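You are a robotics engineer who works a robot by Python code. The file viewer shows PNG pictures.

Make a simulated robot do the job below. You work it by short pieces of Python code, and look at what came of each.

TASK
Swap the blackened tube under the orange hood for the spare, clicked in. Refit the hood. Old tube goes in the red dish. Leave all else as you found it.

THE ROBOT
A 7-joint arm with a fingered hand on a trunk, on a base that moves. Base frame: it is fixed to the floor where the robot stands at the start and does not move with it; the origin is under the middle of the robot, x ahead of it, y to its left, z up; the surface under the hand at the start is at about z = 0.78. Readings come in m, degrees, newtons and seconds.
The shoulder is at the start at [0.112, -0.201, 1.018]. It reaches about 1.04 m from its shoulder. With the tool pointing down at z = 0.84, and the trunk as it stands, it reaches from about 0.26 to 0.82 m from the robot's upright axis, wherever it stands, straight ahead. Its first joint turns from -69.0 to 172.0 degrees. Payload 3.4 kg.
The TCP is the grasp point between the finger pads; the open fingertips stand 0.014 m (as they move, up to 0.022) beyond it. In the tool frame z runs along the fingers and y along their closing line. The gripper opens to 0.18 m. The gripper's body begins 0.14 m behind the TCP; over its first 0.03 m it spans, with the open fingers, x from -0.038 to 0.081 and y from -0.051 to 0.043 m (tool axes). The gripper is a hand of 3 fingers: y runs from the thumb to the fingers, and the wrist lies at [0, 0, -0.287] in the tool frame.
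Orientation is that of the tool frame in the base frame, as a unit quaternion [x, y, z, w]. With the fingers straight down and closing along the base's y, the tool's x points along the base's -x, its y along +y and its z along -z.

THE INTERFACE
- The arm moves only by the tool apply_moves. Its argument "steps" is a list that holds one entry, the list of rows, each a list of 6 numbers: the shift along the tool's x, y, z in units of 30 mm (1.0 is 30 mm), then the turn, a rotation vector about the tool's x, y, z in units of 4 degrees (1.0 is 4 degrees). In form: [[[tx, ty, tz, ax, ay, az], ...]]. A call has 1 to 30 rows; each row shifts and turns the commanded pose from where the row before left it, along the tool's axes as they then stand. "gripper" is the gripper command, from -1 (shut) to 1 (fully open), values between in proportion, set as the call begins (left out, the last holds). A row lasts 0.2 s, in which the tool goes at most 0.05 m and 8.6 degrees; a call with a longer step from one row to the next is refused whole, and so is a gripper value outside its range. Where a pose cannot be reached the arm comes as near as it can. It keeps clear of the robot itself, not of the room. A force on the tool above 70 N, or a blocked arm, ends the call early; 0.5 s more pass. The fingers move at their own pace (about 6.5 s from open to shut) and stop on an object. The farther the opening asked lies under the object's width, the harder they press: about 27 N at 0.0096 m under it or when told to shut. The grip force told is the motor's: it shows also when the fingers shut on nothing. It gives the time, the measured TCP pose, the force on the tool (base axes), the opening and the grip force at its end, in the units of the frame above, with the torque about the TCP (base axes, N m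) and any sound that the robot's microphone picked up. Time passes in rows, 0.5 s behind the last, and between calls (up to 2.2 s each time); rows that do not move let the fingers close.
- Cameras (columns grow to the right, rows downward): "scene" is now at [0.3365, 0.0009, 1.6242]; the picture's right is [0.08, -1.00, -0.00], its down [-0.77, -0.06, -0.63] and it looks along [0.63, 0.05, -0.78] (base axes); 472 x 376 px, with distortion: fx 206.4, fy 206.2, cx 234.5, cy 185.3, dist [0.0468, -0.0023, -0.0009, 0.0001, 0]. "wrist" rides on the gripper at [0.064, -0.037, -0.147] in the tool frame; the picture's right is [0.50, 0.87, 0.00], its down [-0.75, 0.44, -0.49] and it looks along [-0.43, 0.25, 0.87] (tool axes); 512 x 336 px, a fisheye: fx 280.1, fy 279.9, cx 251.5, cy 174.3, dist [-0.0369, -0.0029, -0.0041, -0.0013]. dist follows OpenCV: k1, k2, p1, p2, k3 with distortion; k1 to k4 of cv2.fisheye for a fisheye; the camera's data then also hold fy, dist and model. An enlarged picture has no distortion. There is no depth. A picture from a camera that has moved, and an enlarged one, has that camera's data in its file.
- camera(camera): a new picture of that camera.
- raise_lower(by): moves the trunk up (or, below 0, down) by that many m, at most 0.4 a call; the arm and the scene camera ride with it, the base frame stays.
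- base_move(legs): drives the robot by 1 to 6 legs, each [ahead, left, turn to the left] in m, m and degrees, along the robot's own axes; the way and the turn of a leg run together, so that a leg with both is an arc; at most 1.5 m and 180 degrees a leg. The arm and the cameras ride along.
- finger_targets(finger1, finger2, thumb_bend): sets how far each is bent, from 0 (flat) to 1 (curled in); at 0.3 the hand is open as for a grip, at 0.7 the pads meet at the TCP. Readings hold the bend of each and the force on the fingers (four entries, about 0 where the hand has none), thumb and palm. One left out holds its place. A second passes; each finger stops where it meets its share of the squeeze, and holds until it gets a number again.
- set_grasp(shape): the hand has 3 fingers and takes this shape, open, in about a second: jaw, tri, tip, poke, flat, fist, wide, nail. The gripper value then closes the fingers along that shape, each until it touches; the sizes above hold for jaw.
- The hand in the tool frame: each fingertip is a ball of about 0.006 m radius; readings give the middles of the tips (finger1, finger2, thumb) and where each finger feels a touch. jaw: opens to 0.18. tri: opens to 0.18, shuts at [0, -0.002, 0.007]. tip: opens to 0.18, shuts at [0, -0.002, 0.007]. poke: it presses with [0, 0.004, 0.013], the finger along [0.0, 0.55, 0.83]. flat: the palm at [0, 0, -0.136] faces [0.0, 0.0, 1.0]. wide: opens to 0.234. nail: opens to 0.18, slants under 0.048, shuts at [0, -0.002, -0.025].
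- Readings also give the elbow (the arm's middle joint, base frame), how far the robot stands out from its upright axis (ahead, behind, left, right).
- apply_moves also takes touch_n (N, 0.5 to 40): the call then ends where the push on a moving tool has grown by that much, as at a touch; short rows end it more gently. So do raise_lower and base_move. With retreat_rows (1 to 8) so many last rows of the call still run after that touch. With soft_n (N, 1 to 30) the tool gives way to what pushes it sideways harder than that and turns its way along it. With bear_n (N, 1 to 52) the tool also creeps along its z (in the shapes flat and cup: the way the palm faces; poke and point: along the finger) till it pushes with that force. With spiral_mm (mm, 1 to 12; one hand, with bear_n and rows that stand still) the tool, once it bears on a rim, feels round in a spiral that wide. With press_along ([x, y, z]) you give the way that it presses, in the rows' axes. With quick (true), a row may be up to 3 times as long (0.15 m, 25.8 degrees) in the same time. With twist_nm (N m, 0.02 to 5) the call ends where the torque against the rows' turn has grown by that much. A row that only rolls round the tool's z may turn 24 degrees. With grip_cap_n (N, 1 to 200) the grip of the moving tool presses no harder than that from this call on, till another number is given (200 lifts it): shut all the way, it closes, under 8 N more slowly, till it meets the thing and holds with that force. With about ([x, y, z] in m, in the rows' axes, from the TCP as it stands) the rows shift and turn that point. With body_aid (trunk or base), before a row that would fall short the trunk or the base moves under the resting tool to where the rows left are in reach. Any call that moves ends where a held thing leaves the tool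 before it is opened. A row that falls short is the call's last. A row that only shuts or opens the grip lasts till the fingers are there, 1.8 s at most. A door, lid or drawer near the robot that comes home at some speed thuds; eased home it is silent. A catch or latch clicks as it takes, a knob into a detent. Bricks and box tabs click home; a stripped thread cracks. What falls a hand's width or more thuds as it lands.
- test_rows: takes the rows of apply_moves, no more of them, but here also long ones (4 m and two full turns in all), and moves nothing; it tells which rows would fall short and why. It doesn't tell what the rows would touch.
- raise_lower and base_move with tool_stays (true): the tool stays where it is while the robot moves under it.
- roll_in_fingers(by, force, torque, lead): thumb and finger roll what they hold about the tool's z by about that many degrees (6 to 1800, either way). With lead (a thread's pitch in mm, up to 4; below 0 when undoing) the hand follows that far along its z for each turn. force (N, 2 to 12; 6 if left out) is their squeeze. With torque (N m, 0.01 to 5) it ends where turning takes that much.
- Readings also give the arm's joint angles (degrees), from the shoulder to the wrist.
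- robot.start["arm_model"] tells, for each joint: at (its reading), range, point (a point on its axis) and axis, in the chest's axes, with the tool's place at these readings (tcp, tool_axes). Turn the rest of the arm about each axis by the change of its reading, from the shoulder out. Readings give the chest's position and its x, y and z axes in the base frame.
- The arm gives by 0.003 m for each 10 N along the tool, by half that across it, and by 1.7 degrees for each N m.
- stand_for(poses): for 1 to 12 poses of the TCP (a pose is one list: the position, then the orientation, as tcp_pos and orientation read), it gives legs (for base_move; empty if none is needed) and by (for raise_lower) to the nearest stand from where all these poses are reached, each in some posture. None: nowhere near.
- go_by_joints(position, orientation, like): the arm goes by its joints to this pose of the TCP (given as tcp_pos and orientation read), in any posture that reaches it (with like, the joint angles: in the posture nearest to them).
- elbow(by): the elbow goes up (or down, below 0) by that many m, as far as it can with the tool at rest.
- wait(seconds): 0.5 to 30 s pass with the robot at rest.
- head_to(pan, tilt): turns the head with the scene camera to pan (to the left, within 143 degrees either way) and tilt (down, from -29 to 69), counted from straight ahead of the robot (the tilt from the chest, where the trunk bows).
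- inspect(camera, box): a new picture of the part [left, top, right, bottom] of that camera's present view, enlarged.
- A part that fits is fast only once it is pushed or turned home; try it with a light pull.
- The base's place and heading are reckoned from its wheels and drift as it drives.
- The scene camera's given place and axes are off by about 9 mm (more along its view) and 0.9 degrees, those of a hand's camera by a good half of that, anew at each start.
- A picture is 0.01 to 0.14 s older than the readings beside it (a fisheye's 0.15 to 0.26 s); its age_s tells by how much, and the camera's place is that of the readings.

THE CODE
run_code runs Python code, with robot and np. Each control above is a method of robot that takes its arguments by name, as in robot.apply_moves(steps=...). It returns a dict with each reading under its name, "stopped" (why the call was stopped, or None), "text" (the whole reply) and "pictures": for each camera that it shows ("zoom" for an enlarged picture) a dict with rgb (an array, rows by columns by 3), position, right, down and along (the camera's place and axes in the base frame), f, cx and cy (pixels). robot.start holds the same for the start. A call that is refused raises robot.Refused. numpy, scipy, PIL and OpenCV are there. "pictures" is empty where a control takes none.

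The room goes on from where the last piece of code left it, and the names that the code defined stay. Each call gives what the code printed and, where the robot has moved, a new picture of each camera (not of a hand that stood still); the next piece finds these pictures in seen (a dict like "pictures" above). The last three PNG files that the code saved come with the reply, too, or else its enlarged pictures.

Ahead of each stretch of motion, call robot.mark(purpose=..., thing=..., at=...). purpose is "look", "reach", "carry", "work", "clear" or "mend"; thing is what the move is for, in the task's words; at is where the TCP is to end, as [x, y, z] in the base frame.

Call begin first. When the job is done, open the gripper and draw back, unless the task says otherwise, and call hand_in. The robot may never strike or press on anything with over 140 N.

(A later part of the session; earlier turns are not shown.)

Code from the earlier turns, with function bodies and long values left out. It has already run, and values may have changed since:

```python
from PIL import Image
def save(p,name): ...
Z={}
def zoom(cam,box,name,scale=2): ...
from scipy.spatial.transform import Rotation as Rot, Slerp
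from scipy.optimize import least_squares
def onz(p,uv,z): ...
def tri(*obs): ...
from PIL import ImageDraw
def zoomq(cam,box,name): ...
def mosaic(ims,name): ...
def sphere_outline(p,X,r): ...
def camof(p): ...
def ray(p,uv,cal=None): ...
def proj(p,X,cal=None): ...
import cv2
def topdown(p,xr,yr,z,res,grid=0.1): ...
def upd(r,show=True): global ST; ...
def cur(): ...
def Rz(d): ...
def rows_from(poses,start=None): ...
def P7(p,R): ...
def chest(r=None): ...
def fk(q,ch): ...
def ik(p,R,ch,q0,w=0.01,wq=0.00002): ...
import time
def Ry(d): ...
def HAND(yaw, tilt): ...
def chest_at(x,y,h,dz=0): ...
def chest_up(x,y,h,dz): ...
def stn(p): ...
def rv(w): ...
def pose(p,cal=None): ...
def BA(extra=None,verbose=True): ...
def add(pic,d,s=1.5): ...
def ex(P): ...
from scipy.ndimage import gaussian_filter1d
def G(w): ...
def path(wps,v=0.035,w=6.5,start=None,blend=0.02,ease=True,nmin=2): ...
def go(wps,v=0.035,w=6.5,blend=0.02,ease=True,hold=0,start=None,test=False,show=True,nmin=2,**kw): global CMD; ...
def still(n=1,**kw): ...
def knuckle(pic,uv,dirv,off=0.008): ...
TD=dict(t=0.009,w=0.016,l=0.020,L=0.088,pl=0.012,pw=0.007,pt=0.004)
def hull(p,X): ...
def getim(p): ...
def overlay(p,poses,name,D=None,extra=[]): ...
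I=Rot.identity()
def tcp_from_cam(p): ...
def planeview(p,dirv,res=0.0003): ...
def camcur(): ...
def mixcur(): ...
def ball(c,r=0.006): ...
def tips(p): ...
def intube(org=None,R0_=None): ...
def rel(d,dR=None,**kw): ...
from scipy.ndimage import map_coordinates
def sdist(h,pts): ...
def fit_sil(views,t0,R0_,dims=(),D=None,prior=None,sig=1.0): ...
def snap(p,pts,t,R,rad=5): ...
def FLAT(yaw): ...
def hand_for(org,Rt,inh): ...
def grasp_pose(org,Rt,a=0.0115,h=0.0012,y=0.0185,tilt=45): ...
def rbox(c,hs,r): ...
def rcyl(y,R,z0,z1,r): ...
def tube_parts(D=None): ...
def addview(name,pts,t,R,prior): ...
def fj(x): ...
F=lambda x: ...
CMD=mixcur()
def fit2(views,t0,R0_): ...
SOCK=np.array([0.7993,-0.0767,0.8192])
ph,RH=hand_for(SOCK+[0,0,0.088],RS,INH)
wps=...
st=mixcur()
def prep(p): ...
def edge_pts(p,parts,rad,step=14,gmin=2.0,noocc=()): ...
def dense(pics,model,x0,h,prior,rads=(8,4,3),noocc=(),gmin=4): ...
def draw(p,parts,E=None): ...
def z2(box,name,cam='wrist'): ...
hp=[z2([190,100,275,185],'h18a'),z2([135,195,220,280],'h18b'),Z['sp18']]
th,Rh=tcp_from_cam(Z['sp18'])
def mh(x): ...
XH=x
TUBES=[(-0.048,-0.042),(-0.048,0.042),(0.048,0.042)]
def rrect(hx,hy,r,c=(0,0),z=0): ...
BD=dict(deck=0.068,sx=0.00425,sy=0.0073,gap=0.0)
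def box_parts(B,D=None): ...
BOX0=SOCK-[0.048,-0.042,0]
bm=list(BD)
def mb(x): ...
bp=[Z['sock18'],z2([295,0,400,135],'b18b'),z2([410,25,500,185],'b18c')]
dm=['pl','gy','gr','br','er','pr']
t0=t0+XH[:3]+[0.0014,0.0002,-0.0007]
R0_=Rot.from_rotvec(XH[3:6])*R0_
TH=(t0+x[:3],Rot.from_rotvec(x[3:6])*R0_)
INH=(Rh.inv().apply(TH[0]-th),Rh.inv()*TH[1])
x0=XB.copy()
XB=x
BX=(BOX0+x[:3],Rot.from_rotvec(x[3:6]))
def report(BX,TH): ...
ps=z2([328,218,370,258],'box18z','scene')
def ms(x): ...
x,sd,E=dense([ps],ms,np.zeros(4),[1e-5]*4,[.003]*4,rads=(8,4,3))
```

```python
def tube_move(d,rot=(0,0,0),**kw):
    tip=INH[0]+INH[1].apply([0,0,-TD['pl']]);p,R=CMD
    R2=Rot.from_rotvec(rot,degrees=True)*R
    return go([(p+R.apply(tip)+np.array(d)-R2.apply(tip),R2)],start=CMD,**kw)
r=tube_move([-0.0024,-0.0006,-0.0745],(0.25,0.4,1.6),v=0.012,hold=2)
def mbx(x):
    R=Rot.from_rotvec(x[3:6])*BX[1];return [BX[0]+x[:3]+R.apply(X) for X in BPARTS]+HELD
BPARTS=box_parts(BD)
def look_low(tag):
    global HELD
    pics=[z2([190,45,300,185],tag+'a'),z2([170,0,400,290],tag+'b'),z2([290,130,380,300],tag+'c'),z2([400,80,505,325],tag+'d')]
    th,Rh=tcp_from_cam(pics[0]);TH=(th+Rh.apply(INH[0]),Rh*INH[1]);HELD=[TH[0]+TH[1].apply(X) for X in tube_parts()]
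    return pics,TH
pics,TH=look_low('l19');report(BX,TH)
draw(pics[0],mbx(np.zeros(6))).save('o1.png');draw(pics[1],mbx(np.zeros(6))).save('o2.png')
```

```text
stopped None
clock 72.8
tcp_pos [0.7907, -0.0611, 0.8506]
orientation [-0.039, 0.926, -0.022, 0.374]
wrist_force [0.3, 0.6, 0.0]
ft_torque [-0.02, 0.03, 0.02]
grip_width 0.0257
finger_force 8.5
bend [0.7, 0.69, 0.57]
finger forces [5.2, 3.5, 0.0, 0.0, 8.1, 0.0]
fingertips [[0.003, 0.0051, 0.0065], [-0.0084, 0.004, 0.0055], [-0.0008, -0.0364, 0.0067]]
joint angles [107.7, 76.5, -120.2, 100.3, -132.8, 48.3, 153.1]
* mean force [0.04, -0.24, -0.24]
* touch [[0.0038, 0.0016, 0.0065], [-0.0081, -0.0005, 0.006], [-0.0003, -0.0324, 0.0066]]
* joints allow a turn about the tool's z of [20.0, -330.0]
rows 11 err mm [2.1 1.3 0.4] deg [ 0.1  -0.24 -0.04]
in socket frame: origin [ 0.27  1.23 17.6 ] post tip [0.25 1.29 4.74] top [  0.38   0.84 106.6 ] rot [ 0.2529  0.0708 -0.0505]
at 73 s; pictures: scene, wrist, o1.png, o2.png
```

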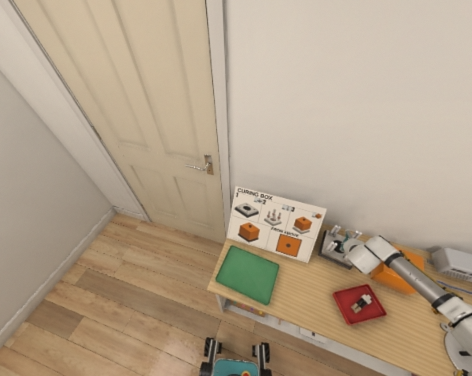

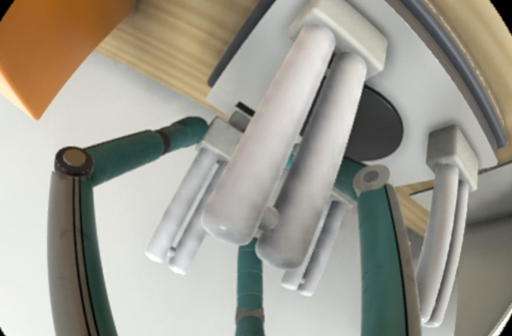

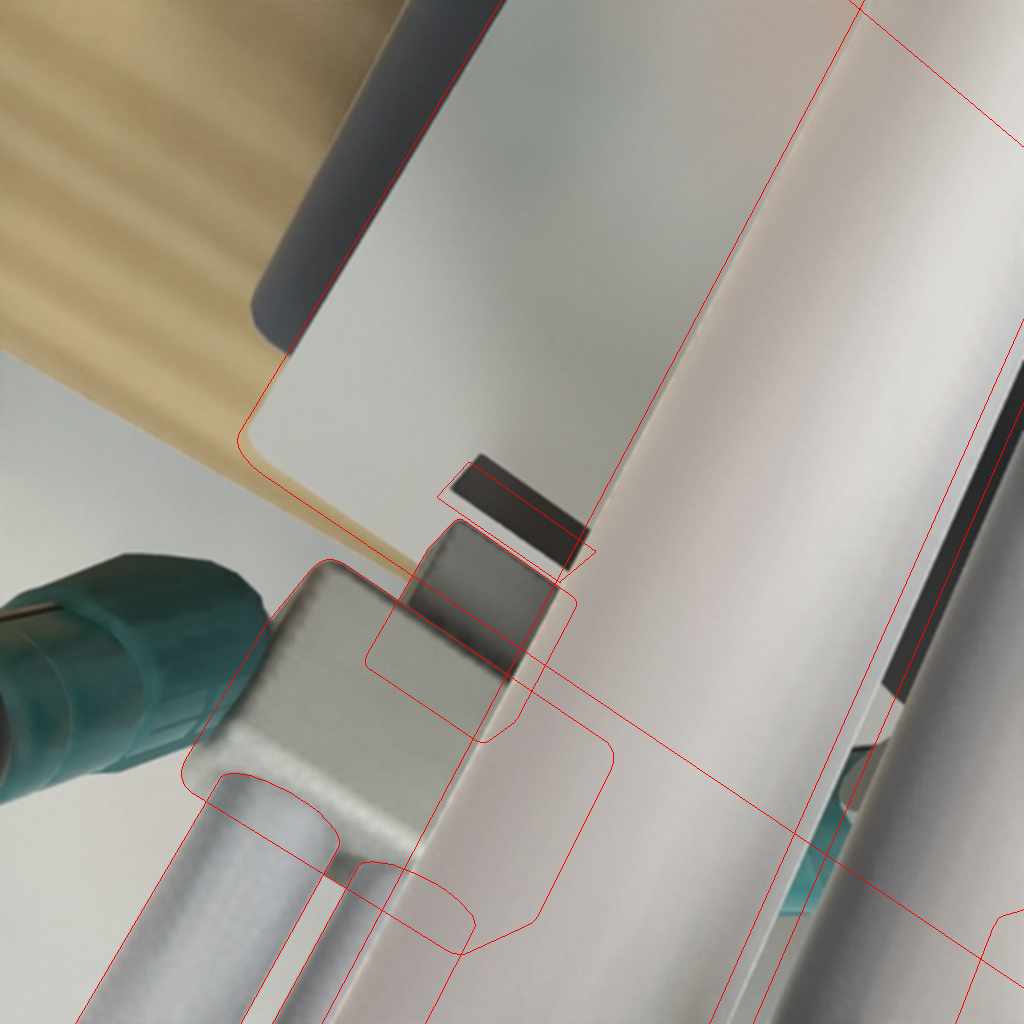

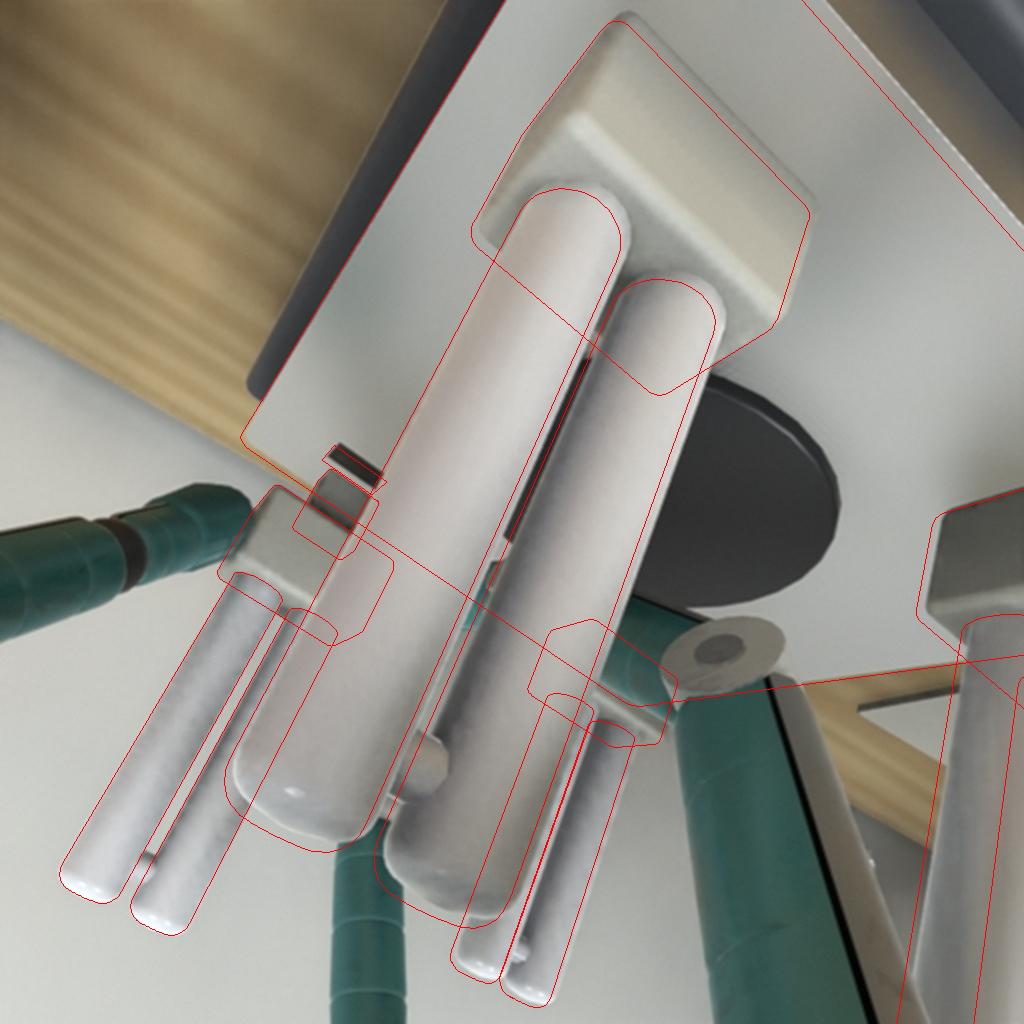

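```python
def fit_low(pics,TH,x0=np.zeros(6),rads=(14,7,4,3),scene=True):
    global BX
    x,sd,E=dense(pics,mbx,x0,[1e-5]*3+[2e-4]*3,[.003]*3+[.01]*3,rads=rads,noocc=(0,1))
    print('box shift',x[:3]*1000,np.degrees(x[3:]),sd[:3]*1000)
    draw(pics[0],mbx(x),E[0]).save('o1.png')
    BX=(BX[0]+x[:3],Rot.from_rotvec(x[3:])*BX[1]);report(BX,TH)
    if scene:
        ps=z2([328,222,368,258],'boxz','scene')
        Rl=BX[1].inv();o=Rl.apply(TH[0]-BX[0])
        def ms(x): return [BX[0]+[x[0],x[1],0]+Rz(x[4]).apply(X) for X in BPARTS[2:]]+[BX[0]+[x[0]+x[2],x[1]+x[3],0]+Rz(x[4]).apply(o+Rz(x[5]).apply((Rl*TH[1]).apply(X))) for X in tube_parts()[1:3]]
        x,sd,E=dense([ps],ms,np.zeros(6),[1e-5]*4+[.01]*2,[.003]*4+[1,5],rads=(8,4,3));print('scene: common',x[:2]*1000,x[4],'held top offset',x[2:4]*1000,'yaw',x[5],sd[5]);draw(ps,ms(x),E[0]).save('o2.png')
fit_low(pics,TH,np.r_[0,0.0004,-0.0012,0,0,0])
```

```text
n 866 med 0.541619849422954
box shift [-1.0637  0.2233 -0.971 ] [-0.0968  0.0475  0.123 ] [0.0185 0.012  0.0215]
in socket frame: origin [ 1.23  0.87 18.54] post tip [1.23 0.95 5.68] top [  1.27   0.33 107.54] rot [ 0.349   0.0229 -0.1738]
n 188 med 0.7522663932976599
scene: common [ 1.518  -0.2351] 0.05480317899252624 held top offset [-1.7493 -0.185 ] yaw -0.6092438823079256 0.8937308281509602
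at 73 s; pictures: o1.png, o2.png
```

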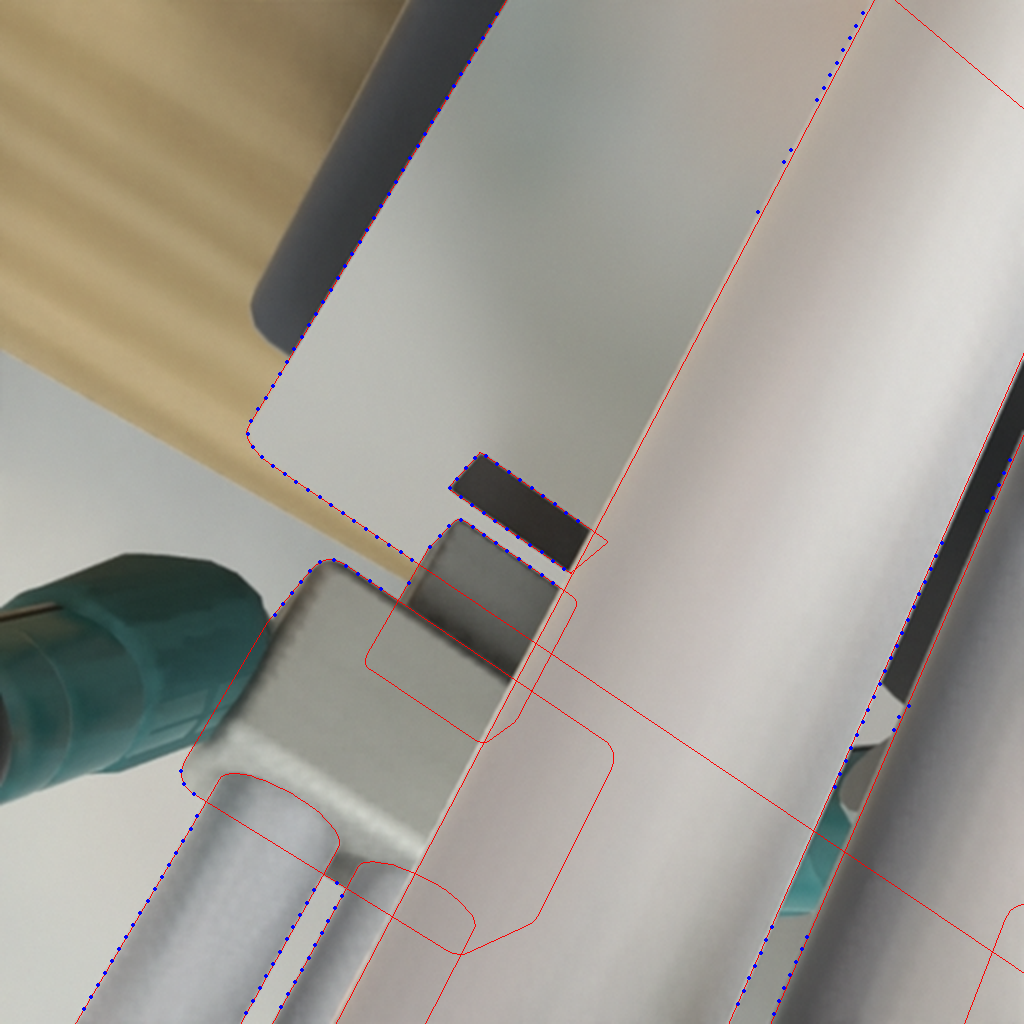

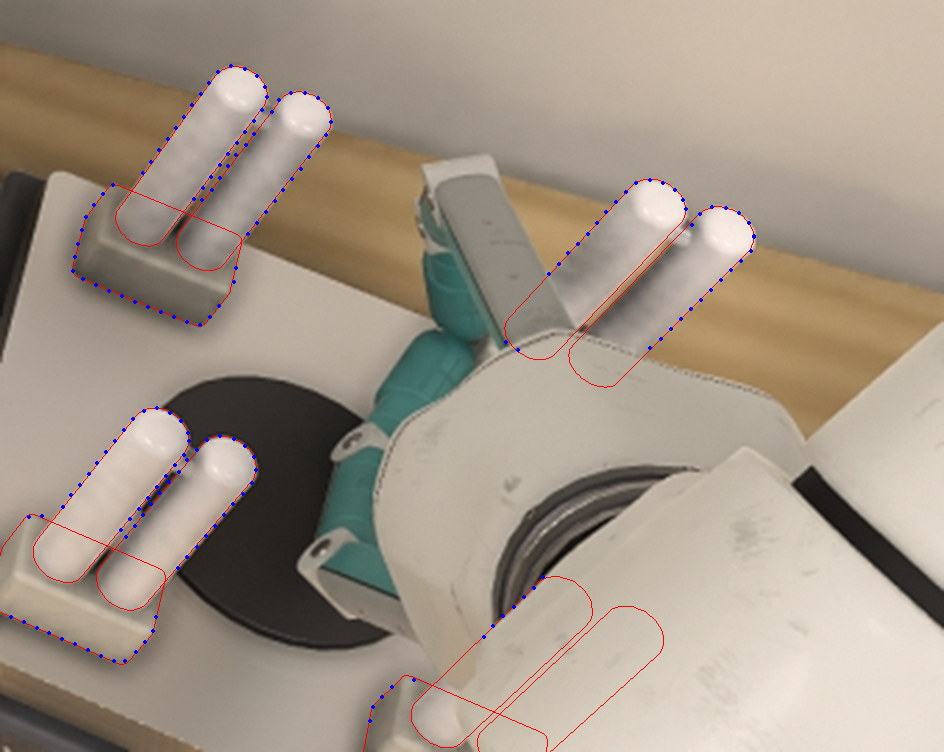

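```python
def test_dims(pics,org,R0b,four=False,held=[]):
    dd=['L','l','w','t','gy','gr','er'];bb=['deck','gap']
    def m(x):
        D=dict(TD);D.update({k:TD[k]+x[6+i] for i,k in enumerate(dd)});B=dict(BD);B.update({k:BD[k]+x[13+i] for i,k in enumerate(bb)})
        P=box_parts(B,D)
        if four: P=P+[X+[0.048,-0.042,B['gap']] for X in tube_parts(D)[:3]]
        R=Rot.from_rotvec(x[3:6])*R0b;return [org+x[:3]+R.apply(X) for X in P]+held
    x,sd,E=dense(pics,m,np.zeros(15),[1e-5]*3+[2e-4]*3+[1e-5]*9,[.003]*3+[.01]*3+[.001]*9,rads=(10,5,3),noocc=(0,1))
    print(org+x[:3],np.degrees(x[3:6]),{k:round(float(1000*(TD[k]+x[6+i])),2) for i,k in enumerate(dd)},{k:round(float(1000*(BD[k]+x[13+i])),2) for i,k in enumerate(bb)},sd[6:]*1000)
    return m(x),E
P,E=test_dims([Z['oldw4'],Z['boxw4']],np.array([0.7508,-0.0351,0.819]),I,True);draw(Z['oldw4'],P,E[0]).save('o1.png')
P,E=test_dims(pics,*BX,held=HELD);draw(pics[1],P,E[1]).save('o2.png')
```

```text
n 583 med 0.25473182221693946
[ 0.751  -0.0352  0.8189] [-0.1392 -0.1446 -0.1224] {'L': 88.5, 'l': 20.14, 'w': 16.0, 't': 8.95, 'gy': 7.21, 'gr': 6.03, 'er': 3.16} {'deck': 68.08, 'gap': 0.02} [0.1547 0.1297 0.0192 0.0384 0.0118 0.0114 0.2892 0.0208 0.0751]
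n 930 med 0.250028993345083
[ 0.7504 -0.0347  0.8176] [0.0655 0.0712 0.0081] {'L': 89.18, 'l': 20.19, 'w': 16.05, 't': 8.99, 'gy': 7.22, 'gr': 6.05, 'er': 3.97} {'deck': 68.12, 'gap': -0.08} [0.1152 0.133  0.0273 0.0392 0.006  0.0051 0.2525 0.0241 0.0941]
at 73 s; pictures: o1.png, o2.png
```

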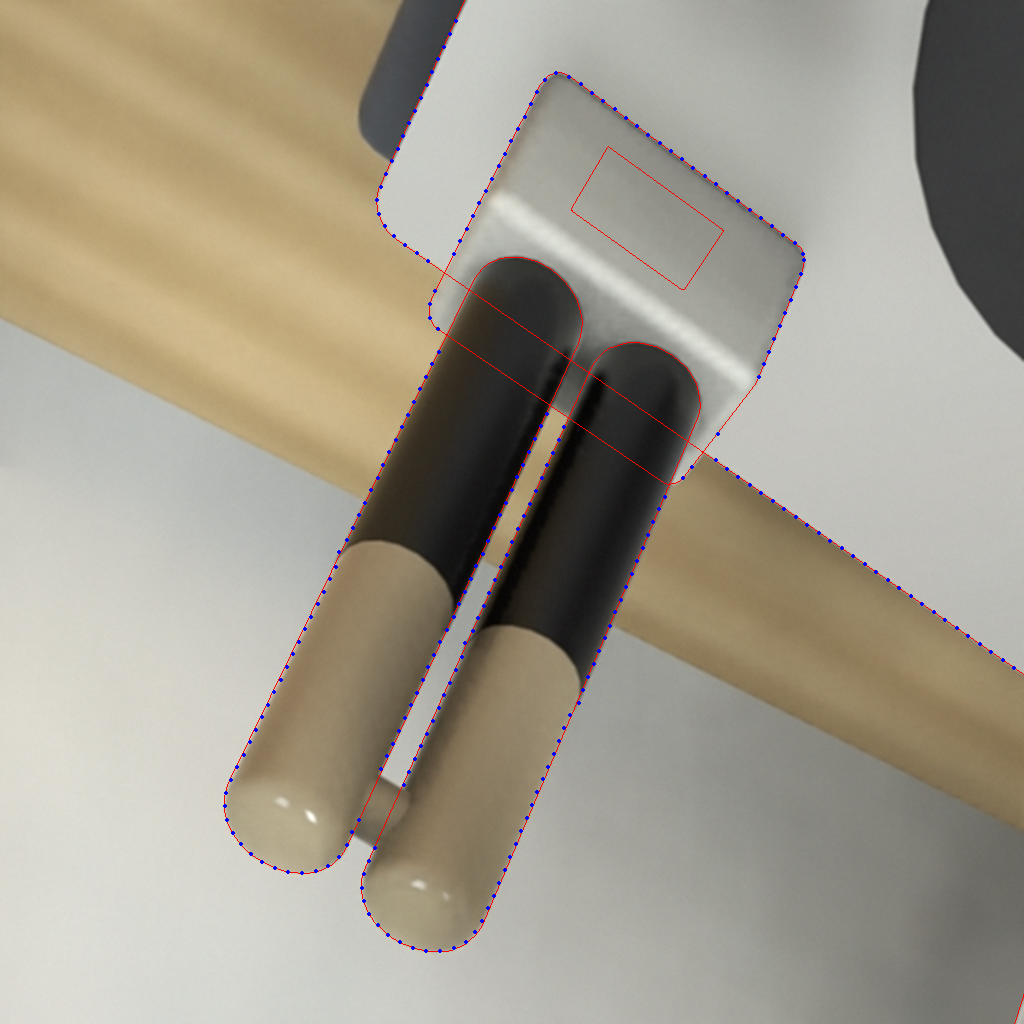

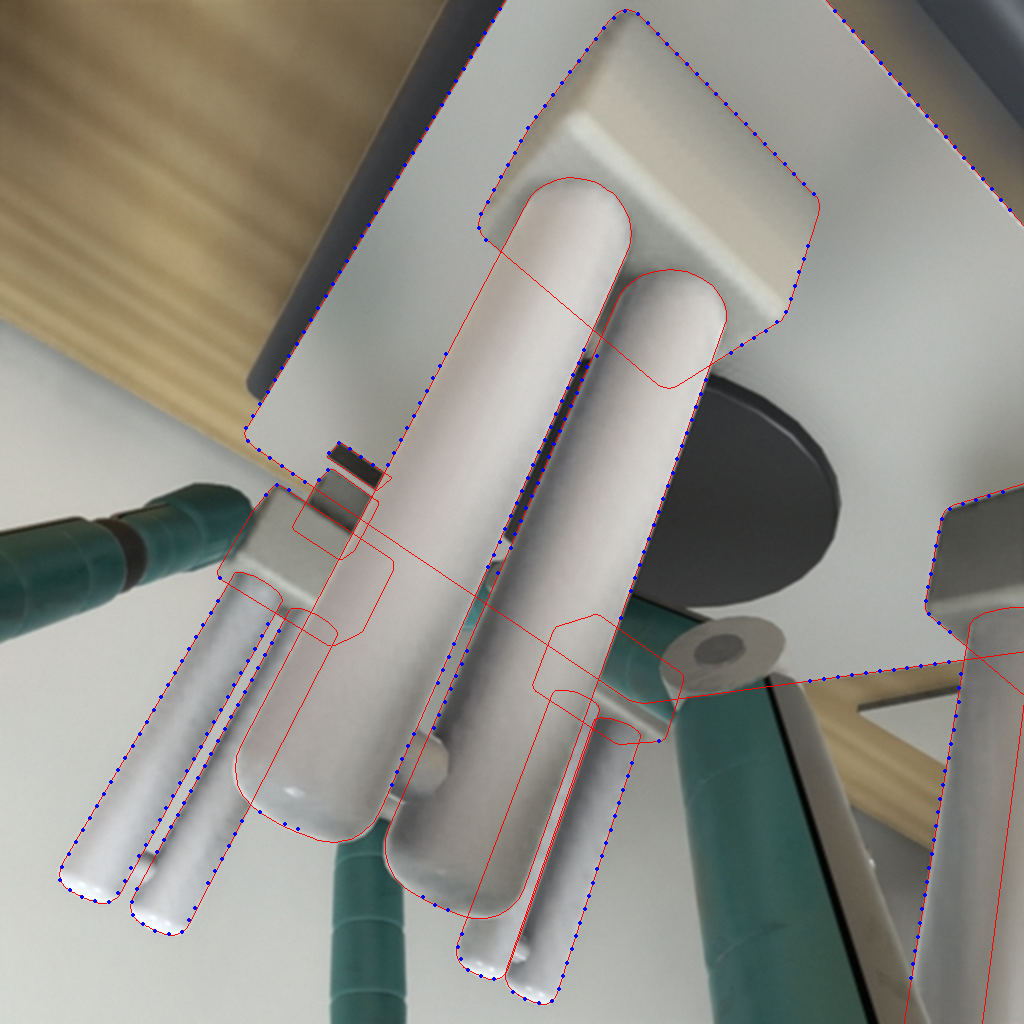

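```python
TD2=dict(TD);TD2.update(gy=0.0072,gr=0.006,er=0.0036)
BP2=box_parts(dict(BD,gap=0),TD2)
def scene_check(ps,o,R,use):
    def ms(x): return [BX[0]+[x[0],x[1],0]+Rz(x[4]).apply(X) for X in BP2[use:]]+[BX[0]+[x[0]+x[2],x[1]+x[3],0]+Rz(x[4]).apply(o+R.apply(X)) for X in tube_parts(TD2)[1:3]]
    x,sd,E=dense([ps],ms,np.zeros(5),[1e-5]*4+[.01],[.003]*4+[.2],rads=(8,4,3));print('common',x[:2]*1000,x[4],'held',x[2:4]*1000)
scene_check(Z['box3'],np.array([.048,-.042,0]),I,2);scene_check(Z['box3'],np.array([.048,-.042,0]),I,5)
Rl=BX[1].inv();scene_check(Z['boxz'],Rl.apply(TH[0]-BX[0]),Rl*TH[1],5)
# held tube refit with the box-derived sizes, on the high-contrast picture over the tray and on the present one
for hp_,nm in [([Z['sp17']],'tray'),(hp,'hover')]:
    th_,Rh_=tcp_from_cam(hp_[0]);a,A_=th_+Rh_.apply(INH[0]),Rh_*INH[1]
    if nm=='tray':
        prep(hp_[0]);hp_[0]['mask']=Z['sp18']['mask']
    def m(x):
        R=Rot.from_rotvec(x[3:6]);return [a+A_.apply(x[:3]+R.apply(X)) for X in tube_parts(dict(TD2,pl=TD2['pl']+x[6],gr=TD2['gr']+x[7]))]
    x,sd,E=dense(hp_,m,np.zeros(8),[1e-5]*3+[2e-4]*3+[1e-5]*2,[.01]*3+[.1]*3+[.0003,.0001],rads=(4,3));print(nm,x[:3]*1000,np.degrees(x[3:6]),x[6:]*1000,sd[:3]*1000,np.degrees(sd[3:6]))
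```

```text
n 129 med 0.43498338923160773
common [ 1.4392 -0.4681] -0.06684070479733002 held [ 0.1448 -0.182 ]
n 97 med 0.3599505151136668
common [ 1.4358 -0.4318] -0.09702377310826821 held [ 0.1482 -0.1887]
n 158 med 0.48969064596819933
common [ 1.5714 -0.2204] 0.03095535221302653 held [-1.8259 -0.1554]
n 197 med 0.03072801756493959
tray [ 0.1256 -0.0325 -0.1172] [ 0.1189 -0.1272  0.6178] [0.2099 0.0364] [0.1822 0.0392 0.0438] [0.053  0.3071 0.402 ]
n 568 med 0.2807991020647056
hover [-0.1037 -0.0145  0.0137] [-0.0539  0.3253 -0.0919] [-0.0728 -0.0866] [0.0823 0.0141 0.0305] [0.0184 0.1093 0.109 ]
at 73 s; pictures: none, as the robot has not moved
```

```python
TD.update(gy=0.0072,gr=0.006,er=0.0036);BD['gap']=0;BPARTS=box_parts(BD)
pics,TH=look_low('l20');print(pics[0]['position'],Z['l19a']['position'],pics[0]['age_s'])
fit_low(pics,TH,rads=(7,4,3))
```

```text
[ 0.6436 -0.1022  0.9141] [ 0.6436 -0.1022  0.9141] 0.191
n 928 med 0.495292149644985
box shift [-0.0279 -0.0139  0.1005] [ 0.0332  0.0415 -0.0081] [0.0157 0.0093 0.0177]
in socket frame: origin [ 1.25  0.9  18.5 ] post tip [1.26 0.97 5.64] top [  1.22   0.41 107.5 ] rot [ 0.3159 -0.0185 -0.1655]
n 170 med 0.5029569360738984
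scene: common [ 1.5174 -0.1928] 0.03954797847455695 held top offset [-1.785  -0.2158] yaw 0.33376289609154447 0.7660749058977341
at 73 s; pictures: o1.png, o2.png
```

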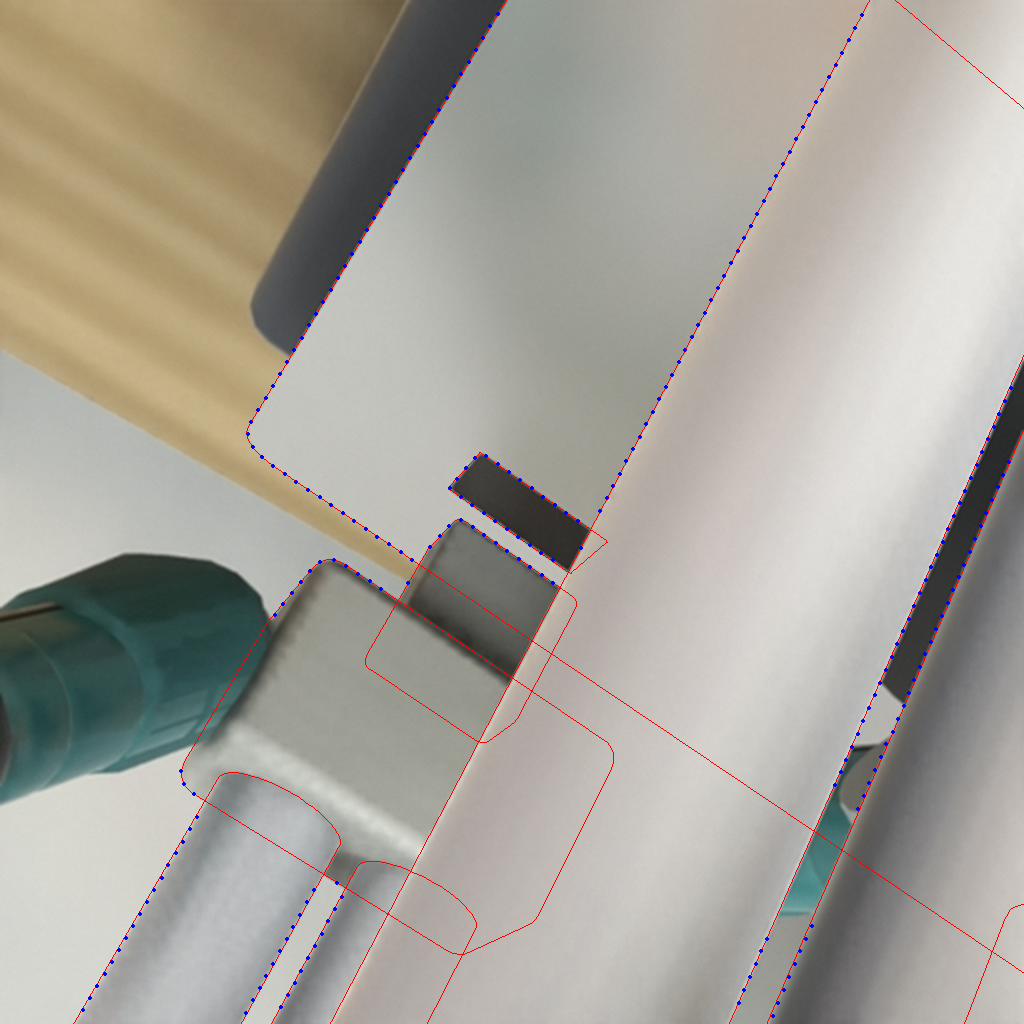

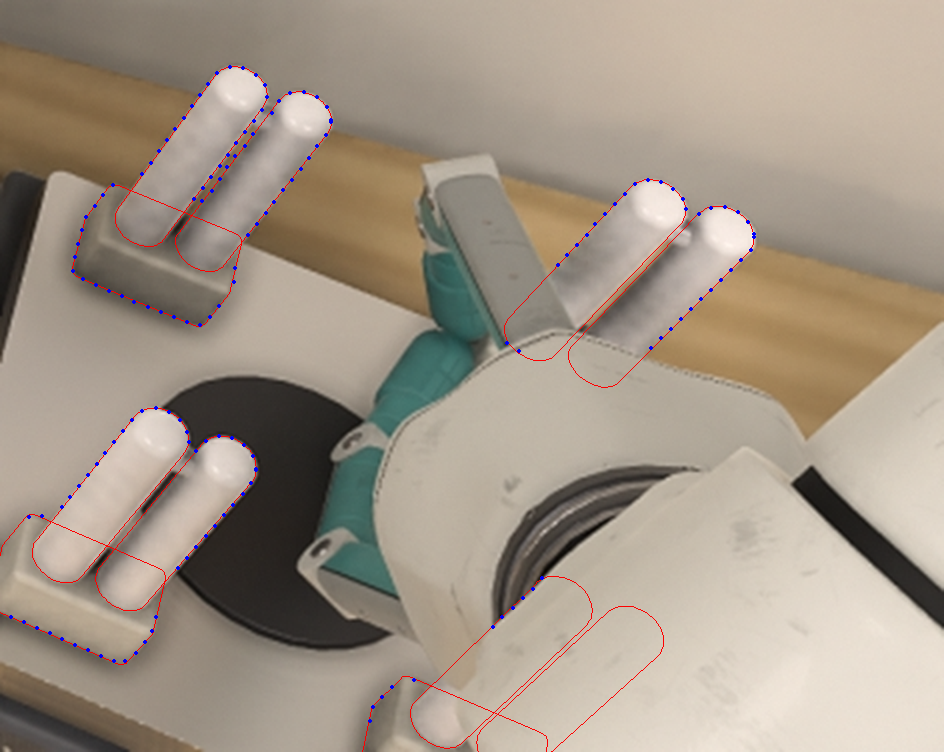

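```python
KAP=np.zeros(4)
def proj(p,X,cal=None):
    s=p.get('scale',1);o,M=pose(p,cal);v=(np.array(X)-o)@M
    a,b=v[...,0]/v[...,2],v[...,1]/v[...,2]
    if camof(p)=='wrist' and KAP.any():
        r_=np.hypot(a,b)+1e-12;th_=np.arctan(r_);g=th_*(1+KAP[0]+KAP[1]*th_**2)/r_
        a,b=a*g+KAP[2],b*g+KAP[3];t2=np.hypot(a,b)+1e-12;g=np.tan(np.minimum(t2,1.55))/t2;a,b=a*g,b*g
    return np.stack([(p['cx']+p['f']*a+0.5)*s-0.5,(p['cy']+p['f']*b+0.5)*s-0.5],-1)
def mk(x):
    KAP[:]=x[6:10];D=dict(TD,L=TD['L']+x[10],er=TD['er']+x[11]);R=Rot.from_rotvec(x[3:6])*BX[1]
    Rt=Rot.from_rotvec(x[15:18])*TH[1]
    return [BX[0]+x[:3]+R.apply(X) for X in box_parts(dict(BD,deck=0.068,sx=.0043,sy=.0073),D)]+[TH[0]+x[12:15]+Rt.apply(X) for X in tube_parts(D)]
t=time.time()
x,sd,E=dense(pics,mk,np.r_[np.zeros(6),1e-9,np.zeros(11)],[1e-5]*3+[2e-4]*3+[1e-4]*4+[1e-5]*5+[2e-4]*3,[.003]*3+[.01]*3+[.01,.005,.005,.005,.0005,.0005]+[.003]*3+[.03]*3,rads=(4,3),noocc=(0,1))
mk(x);print(time.time()-t,'KAP',x[6:10],sd[6:10],'L,er',x[10:12]*1000,'sd held',sd[12:15]*1000,np.degrees(sd[15:18]))
BXk=(BX[0]+x[:3],Rot.from_rotvec(x[3:6])*BX[1]);THk=(TH[0]+x[12:15],Rot.from_rotvec(x[15:18])*TH[1]);report(BXk,THk)
TDk=dict(TD,L=TD['L']+x[10],er=TD['er']+x[11])
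th,Rh=tcp_from_cam(pics[0]);INHk=(Rh.inv().apply(THk[0]-th),Rh.inv()*THk[1])
th_,Rh_=tcp_from_cam(hp[0]);a,A_=th_+Rh_.apply(INHk[0]),Rh_*INHk[1]
def m(x):
    R=Rot.from_rotvec(x[3:6]);return [a+A_.apply(x[:3]+R.apply(X)) for X in tube_parts(dict(TDk,pl=TDk['pl']+x[6],gr=TDk['gr']+x[7],L=TDk['L']+x[8]))]
x,sd,E=dense(hp,m,np.zeros(9),[1e-5]*3+[2e-4]*3+[1e-5]*3,[.01]*3+[.1]*3+[.0003,.0001,.0001],rads=(4,3));print(x[:3]*1000,np.degrees(x[3:6]),x[6:]*1000)
INHk=(INHk[0]+INHk[1].apply(x[:3]),INHk[1]*Rot.from_rotvec(x[3:6]));THk=(th+Rh.apply(INHk[0]),Rh*INHk[1]);report(BXk,THk)
Rl=BXk[1].inv();scene_check(Z['boxz'],Rl.apply(THk[0]-BXk[0]),Rl*THk[1],5)
```

```text
n 942 med 0.4998459580927488
1.757965326309204 KAP [-0. -0.  0.  0.] [0.0005 0.0005 0.0018 0.0027] L,er [-0.0002  0.001 ] sd held [0.2009 0.3997 0.4058] [0.0813 0.2724 0.3741]
in socket frame: origin [ 1.25  0.9  18.5 ] post tip [1.26 0.98 5.64] top [  1.22   0.41 107.5 ] rot [ 0.3154 -0.0188 -0.165 ]
n 573 med 0.26542929023082706
[ 0.0515  0.0061 -0.0558] [-0.0394  0.2201 -0.09  ] [-0.0422 -0.0858  0.1062]
in socket frame: origin [ 1.31  0.91 18.44] post tip [1.26 0.97 5.58] top [  1.62   0.48 107.44] rot [ 0.2764  0.2016 -0.2545]
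n 158 med 0.48818277536399135
common [ 1.5222 -0.1843] 0.032400166884844386 held [-2.1096 -0.2838]
at 73 s; pictures: none, as the robot has not moved
```

```python
def dense(pics,model,x0,h,prior,rads=(8,4,3),noocc=(),gmin=4):
    x0=np.array(x0,float);x=x0.copy();h=np.array(h);prior=np.array(prior)
    for rad in rads:
        parts=model(x);E=[edge_pts(p,parts,rad,noocc=noocc,gmin=gmin) for p in pics]
        def F(x):
            parts=model(x);return np.concatenate([sdist(hull(p,parts[i]),q) for p,e in zip(pics,E) for i,q in e.items()])
        fs=1.0 if rad<6 else rad/2.5
        for it in range(2):
            f0=F(x);J=np.stack([(F(x+h*e)-f0)/(h@e) for e in np.eye(len(h))],1);dx=np.zeros(len(x))
            for k in range(10):
                r_=f0+J@dx;w=1/(1+(r_/fs)**2);H=J.T@(J*w[:,None])+np.diag(1/prior**2)
                dx=-np.linalg.solve(H,J.T@(w*f0)+(x-x0)/prior**2)
            x=x+dx
    f0=F(x);print('n',len(f0),'med',round(float(np.median(np.abs(f0))),3))
    return x,np.sqrt(np.diag(np.linalg.inv(H))),E
for kp in [1e-6,1]:
    x,sd,E=dense(pics,mk,np.zeros(18),[1e-5]*3+[2e-4]*3+[1e-4]*4+[1e-5]*5+[2e-4]*3,[.003]*3+[.01]*3+[.01*kp,.005*kp,.005*kp,.005*kp,.0005,.0005]+[.003]*3+[.03]*3,rads=(4,3),noocc=(0,1))
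    mk(x);print('KAP',x[6:10],sd[6:10],'L,er',x[10:12]*1000,'sd held',sd[12:15]*1000,np.degrees(sd[15:18]))
    BXk=(BX[0]+x[:3],Rot.from_rotvec(x[3:6])*BX[1]);THk=(TH[0]+x[12:15],Rot.from_rotvec(x[15:18])*TH[1]);report(BXk,THk)
    TDk=dict(TD,L=TD['L']+x[10],er=TD['er']+x[11])
    th,Rh=tcp_from_cam(pics[0]);INHk=(Rh.inv().apply(THk[0]-th),Rh.inv()*THk[1])
    th_,Rh_=tcp_from_cam(hp[0]);a,A_=th_+Rh_.apply(INHk[0]),Rh_*INHk[1]
    x,sd,E=dense(hp,m,np.zeros(9),[1e-5]*3+[2e-4]*3+[1e-5]*3,[.01]*3+[.1]*3+[.0003,.0001,.0001],rads=(4,3));print(x[:3]*1000,np.degrees(x[3:6]),x[6:]*1000)
    INHk=(INHk[0]+INHk[1].apply(x[:3]),INHk[1]*Rot.from_rotvec(x[3:6]));THk=(th+Rh.apply(INHk[0]),Rh*INHk[1]);report(BXk,THk)
    Rl=BXk[1].inv();scene_check(Z['boxz'],Rl.apply(THk[0]-BXk[0]),Rl*THk[1],5)
```

```text
n 927 med 0.493
KAP [-0. -0. -0.  0.] [0. 0. 0. 0.] L,er [-0.0918  0.0542] sd held [0.1192 0.0247 0.0599] [0.0419 0.2203 0.3345]
in socket frame: origin [ 1.12  0.91 18.55] post tip [1.08 0.97 5.69] top [  1.42   0.48 107.55] rot [ 0.2791  0.1922 -0.3026]
n 560 med 0.266
[ 0.124  -0.0293 -0.1064] [-0.0006  0.0126  0.0426] [-0.055  -0.0865  0.1492]
in socket frame: origin [ 1.24  0.88 18.45] post tip [1.2  0.94 5.59] top [  1.56   0.45 107.44] rot [ 0.2786  0.2047 -0.26  ]
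n 153 med 0.489
common [ 1.5216 -0.1839] 0.03243386594915125 held [-2.0508 -0.2553]
n 925 med 0.47
KAP [-0.0001 -0.0009 -0.0035  0.0004] [0.0004 0.0004 0.0015 0.0023] L,er [-0.0713  0.1161] sd held [0.1724 0.3387 0.336 ] [0.0641 0.2398 0.3445]
in socket frame: origin [ 1.14  0.9  18.58] post tip [1.1  0.95 5.72] top [  1.42   0.5  107.57] rot [ 0.2562  0.1814 -0.3678]
n 557 med 0.258
[ 0.1482 -0.026  -0.1102] [ 0.0015 -0.0156  0.0736] [-0.0428 -0.0862  0.1535]
in socket frame: origin [ 1.29  0.87 18.47] post tip [1.25 0.93 5.61] top [  1.55   0.47 107.46] rot [ 0.2578  0.1656 -0.2942]
n 154 med 0.479
common [ 1.5205 -0.1844] 0.031529467292089546 held [-2.0369 -0.2634]
at 73 s; pictures: none, as the robot has not moved
```

```python
KAP[:]=0
robot.mark(purpose="work",thing="spare tube",at=[0.790,-0.062,0.832])
r=tube_move([-0.0007,-0.00095,-0.004],(-0.2,0,0.2),v=0.002,ease=False,hold=1,show=False);print(r['stopped'],r['tcp_pos'],r['wrist_force'],r['finger forces'])
pics,TH=look_low('l21');fit_low(pics,TH,rads=(16,8,4,3))
```

```text
rows 4 err mm [1.5 0.8 0.2] deg [ 0.2  -0.25 -0.28]
None [0.7894, -0.0625, 0.8464] [-0.1, 0.5, -0.7] [5.2, 3.5, 0.0, 0.1, 8.2, 0.0]
n 898 med 0.5
box shift [ 1.0221 -0.2138  0.0132] [-0.0772  0.0929 -0.0302] [0.0138 0.0081 0.0142]
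in socket frame: origin [ 0.56 -0.16 14.35] post tip [ 0.58 -0.08  1.49] top [  0.46  -0.67 103.35] rot [ 0.3293 -0.0646 -0.1715]
n 163 med 0.496
scene: common [0.488  0.0804] 0.040796529204696494 held top offset [-1.1044 -0.358 ] yaw 0.2522897525049785 0.6276178354363245
at 74 s; pictures: scene, wrist, o1.png, o2.png
```

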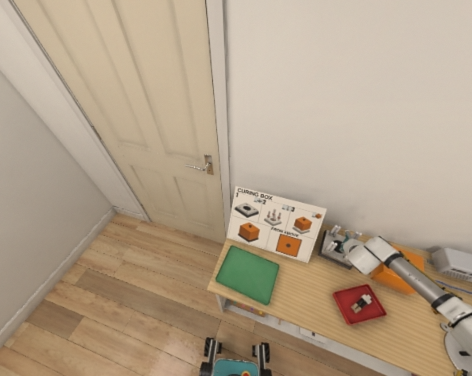

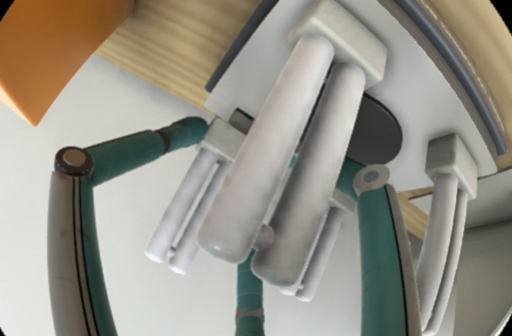

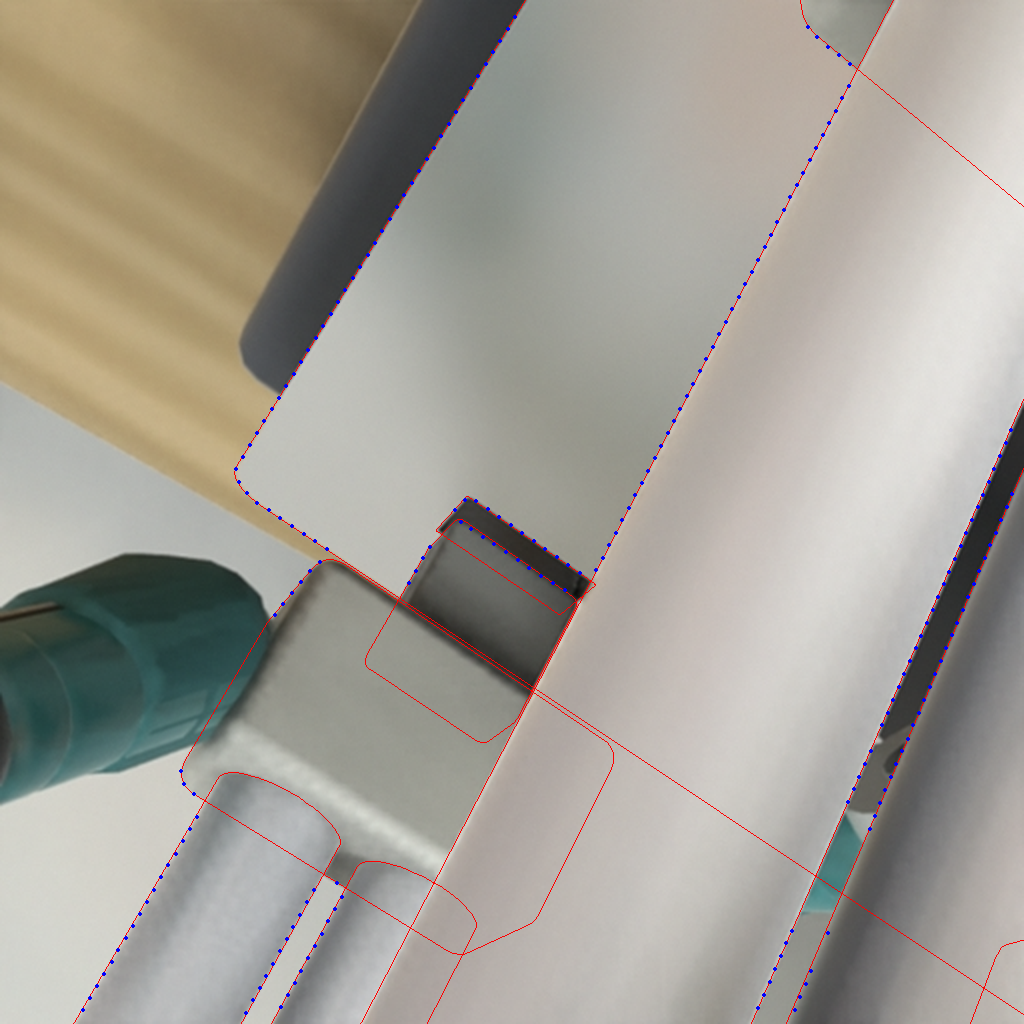

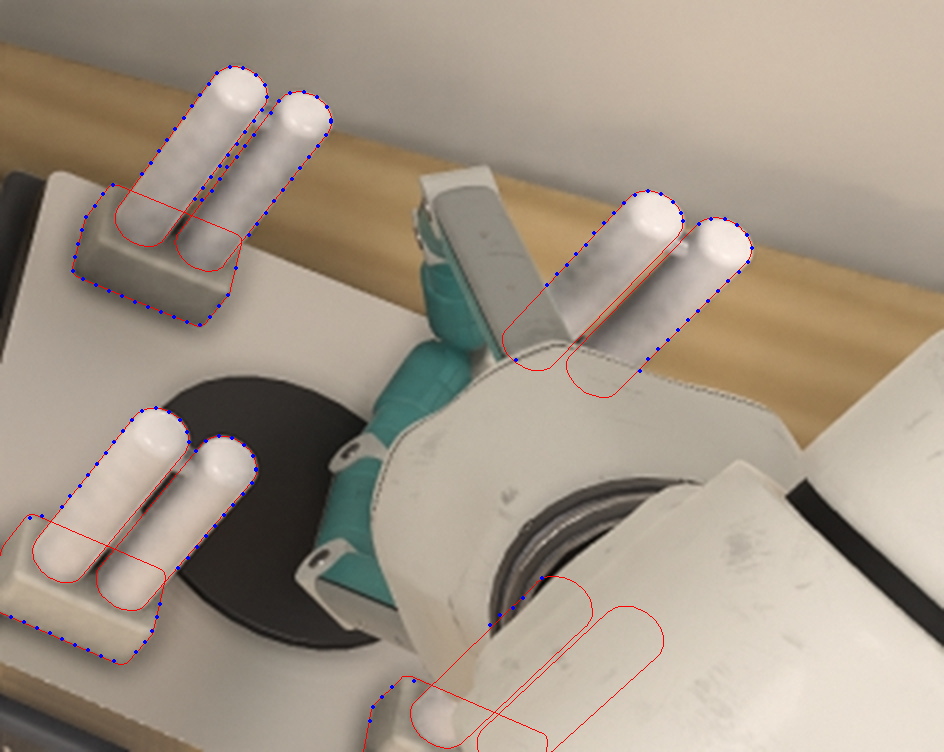

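```python
C0=CMD
r=tube_move([0,0.0001,-0.0105],v=0.001,ease=False,touch_n=1.8)
pics,TH=look_low('l22');fit_low(pics,TH,rads=(16,8,4,3))
```

```text
stopped None
clock 76.5
tcp_pos [0.7884, -0.0623, 0.835]
orientation [-0.039, 0.926, -0.023, 0.374]
wrist_force [-0.5, 0.7, 0.3]
ft_torque [0.05, 0.0, 0.01]
grip_width 0.0257
finger_force 8.3
bend [0.7, 0.69, 0.57]
finger forces [5.4, 3.6, 0.0, 0.0, 7.8, 0.0]
fingertips [[0.003, 0.0051, 0.0065], [-0.0084, 0.004, 0.0055], [-0.0008, -0.0364, 0.0067]]
joint angles [102.5, 76.4, -116.3, 99.7, -134.6, 47.6, 154.0]
* touch [[0.0027, 0.0005, 0.0067], [-0.0082, 0.0, 0.0056], [-0.0002, -0.0319, 0.0071]]
* joints allow a turn about the tool's z of [20.0, -330.0]
rows 11 err mm [ 0.5  0.9 -0.7] deg [ 0.2  -0.25 -0.28]
n 556 med 0.664
box shift [-0.9603  0.3728 -0.7733] [ 0.5214 -0.0993  0.6314] [0.0266 0.0153 0.026 ]
in socket frame: origin [ 0.1  -0.45  3.97] post tip [ 0.11 -0.47 -8.89] top [ 0.03 -0.25 92.97] rot [-0.1245 -0.0439 -0.7055]
n 166 med 0.498
scene: common [ 2.0688 -0.5058] 0.056380836040507115 held top offset [-0.6765 -0.7389] yaw -0.0650228765125655 0.7235488191001099
at 77 s; pictures: scene, wrist, o1.png, o2.png
```

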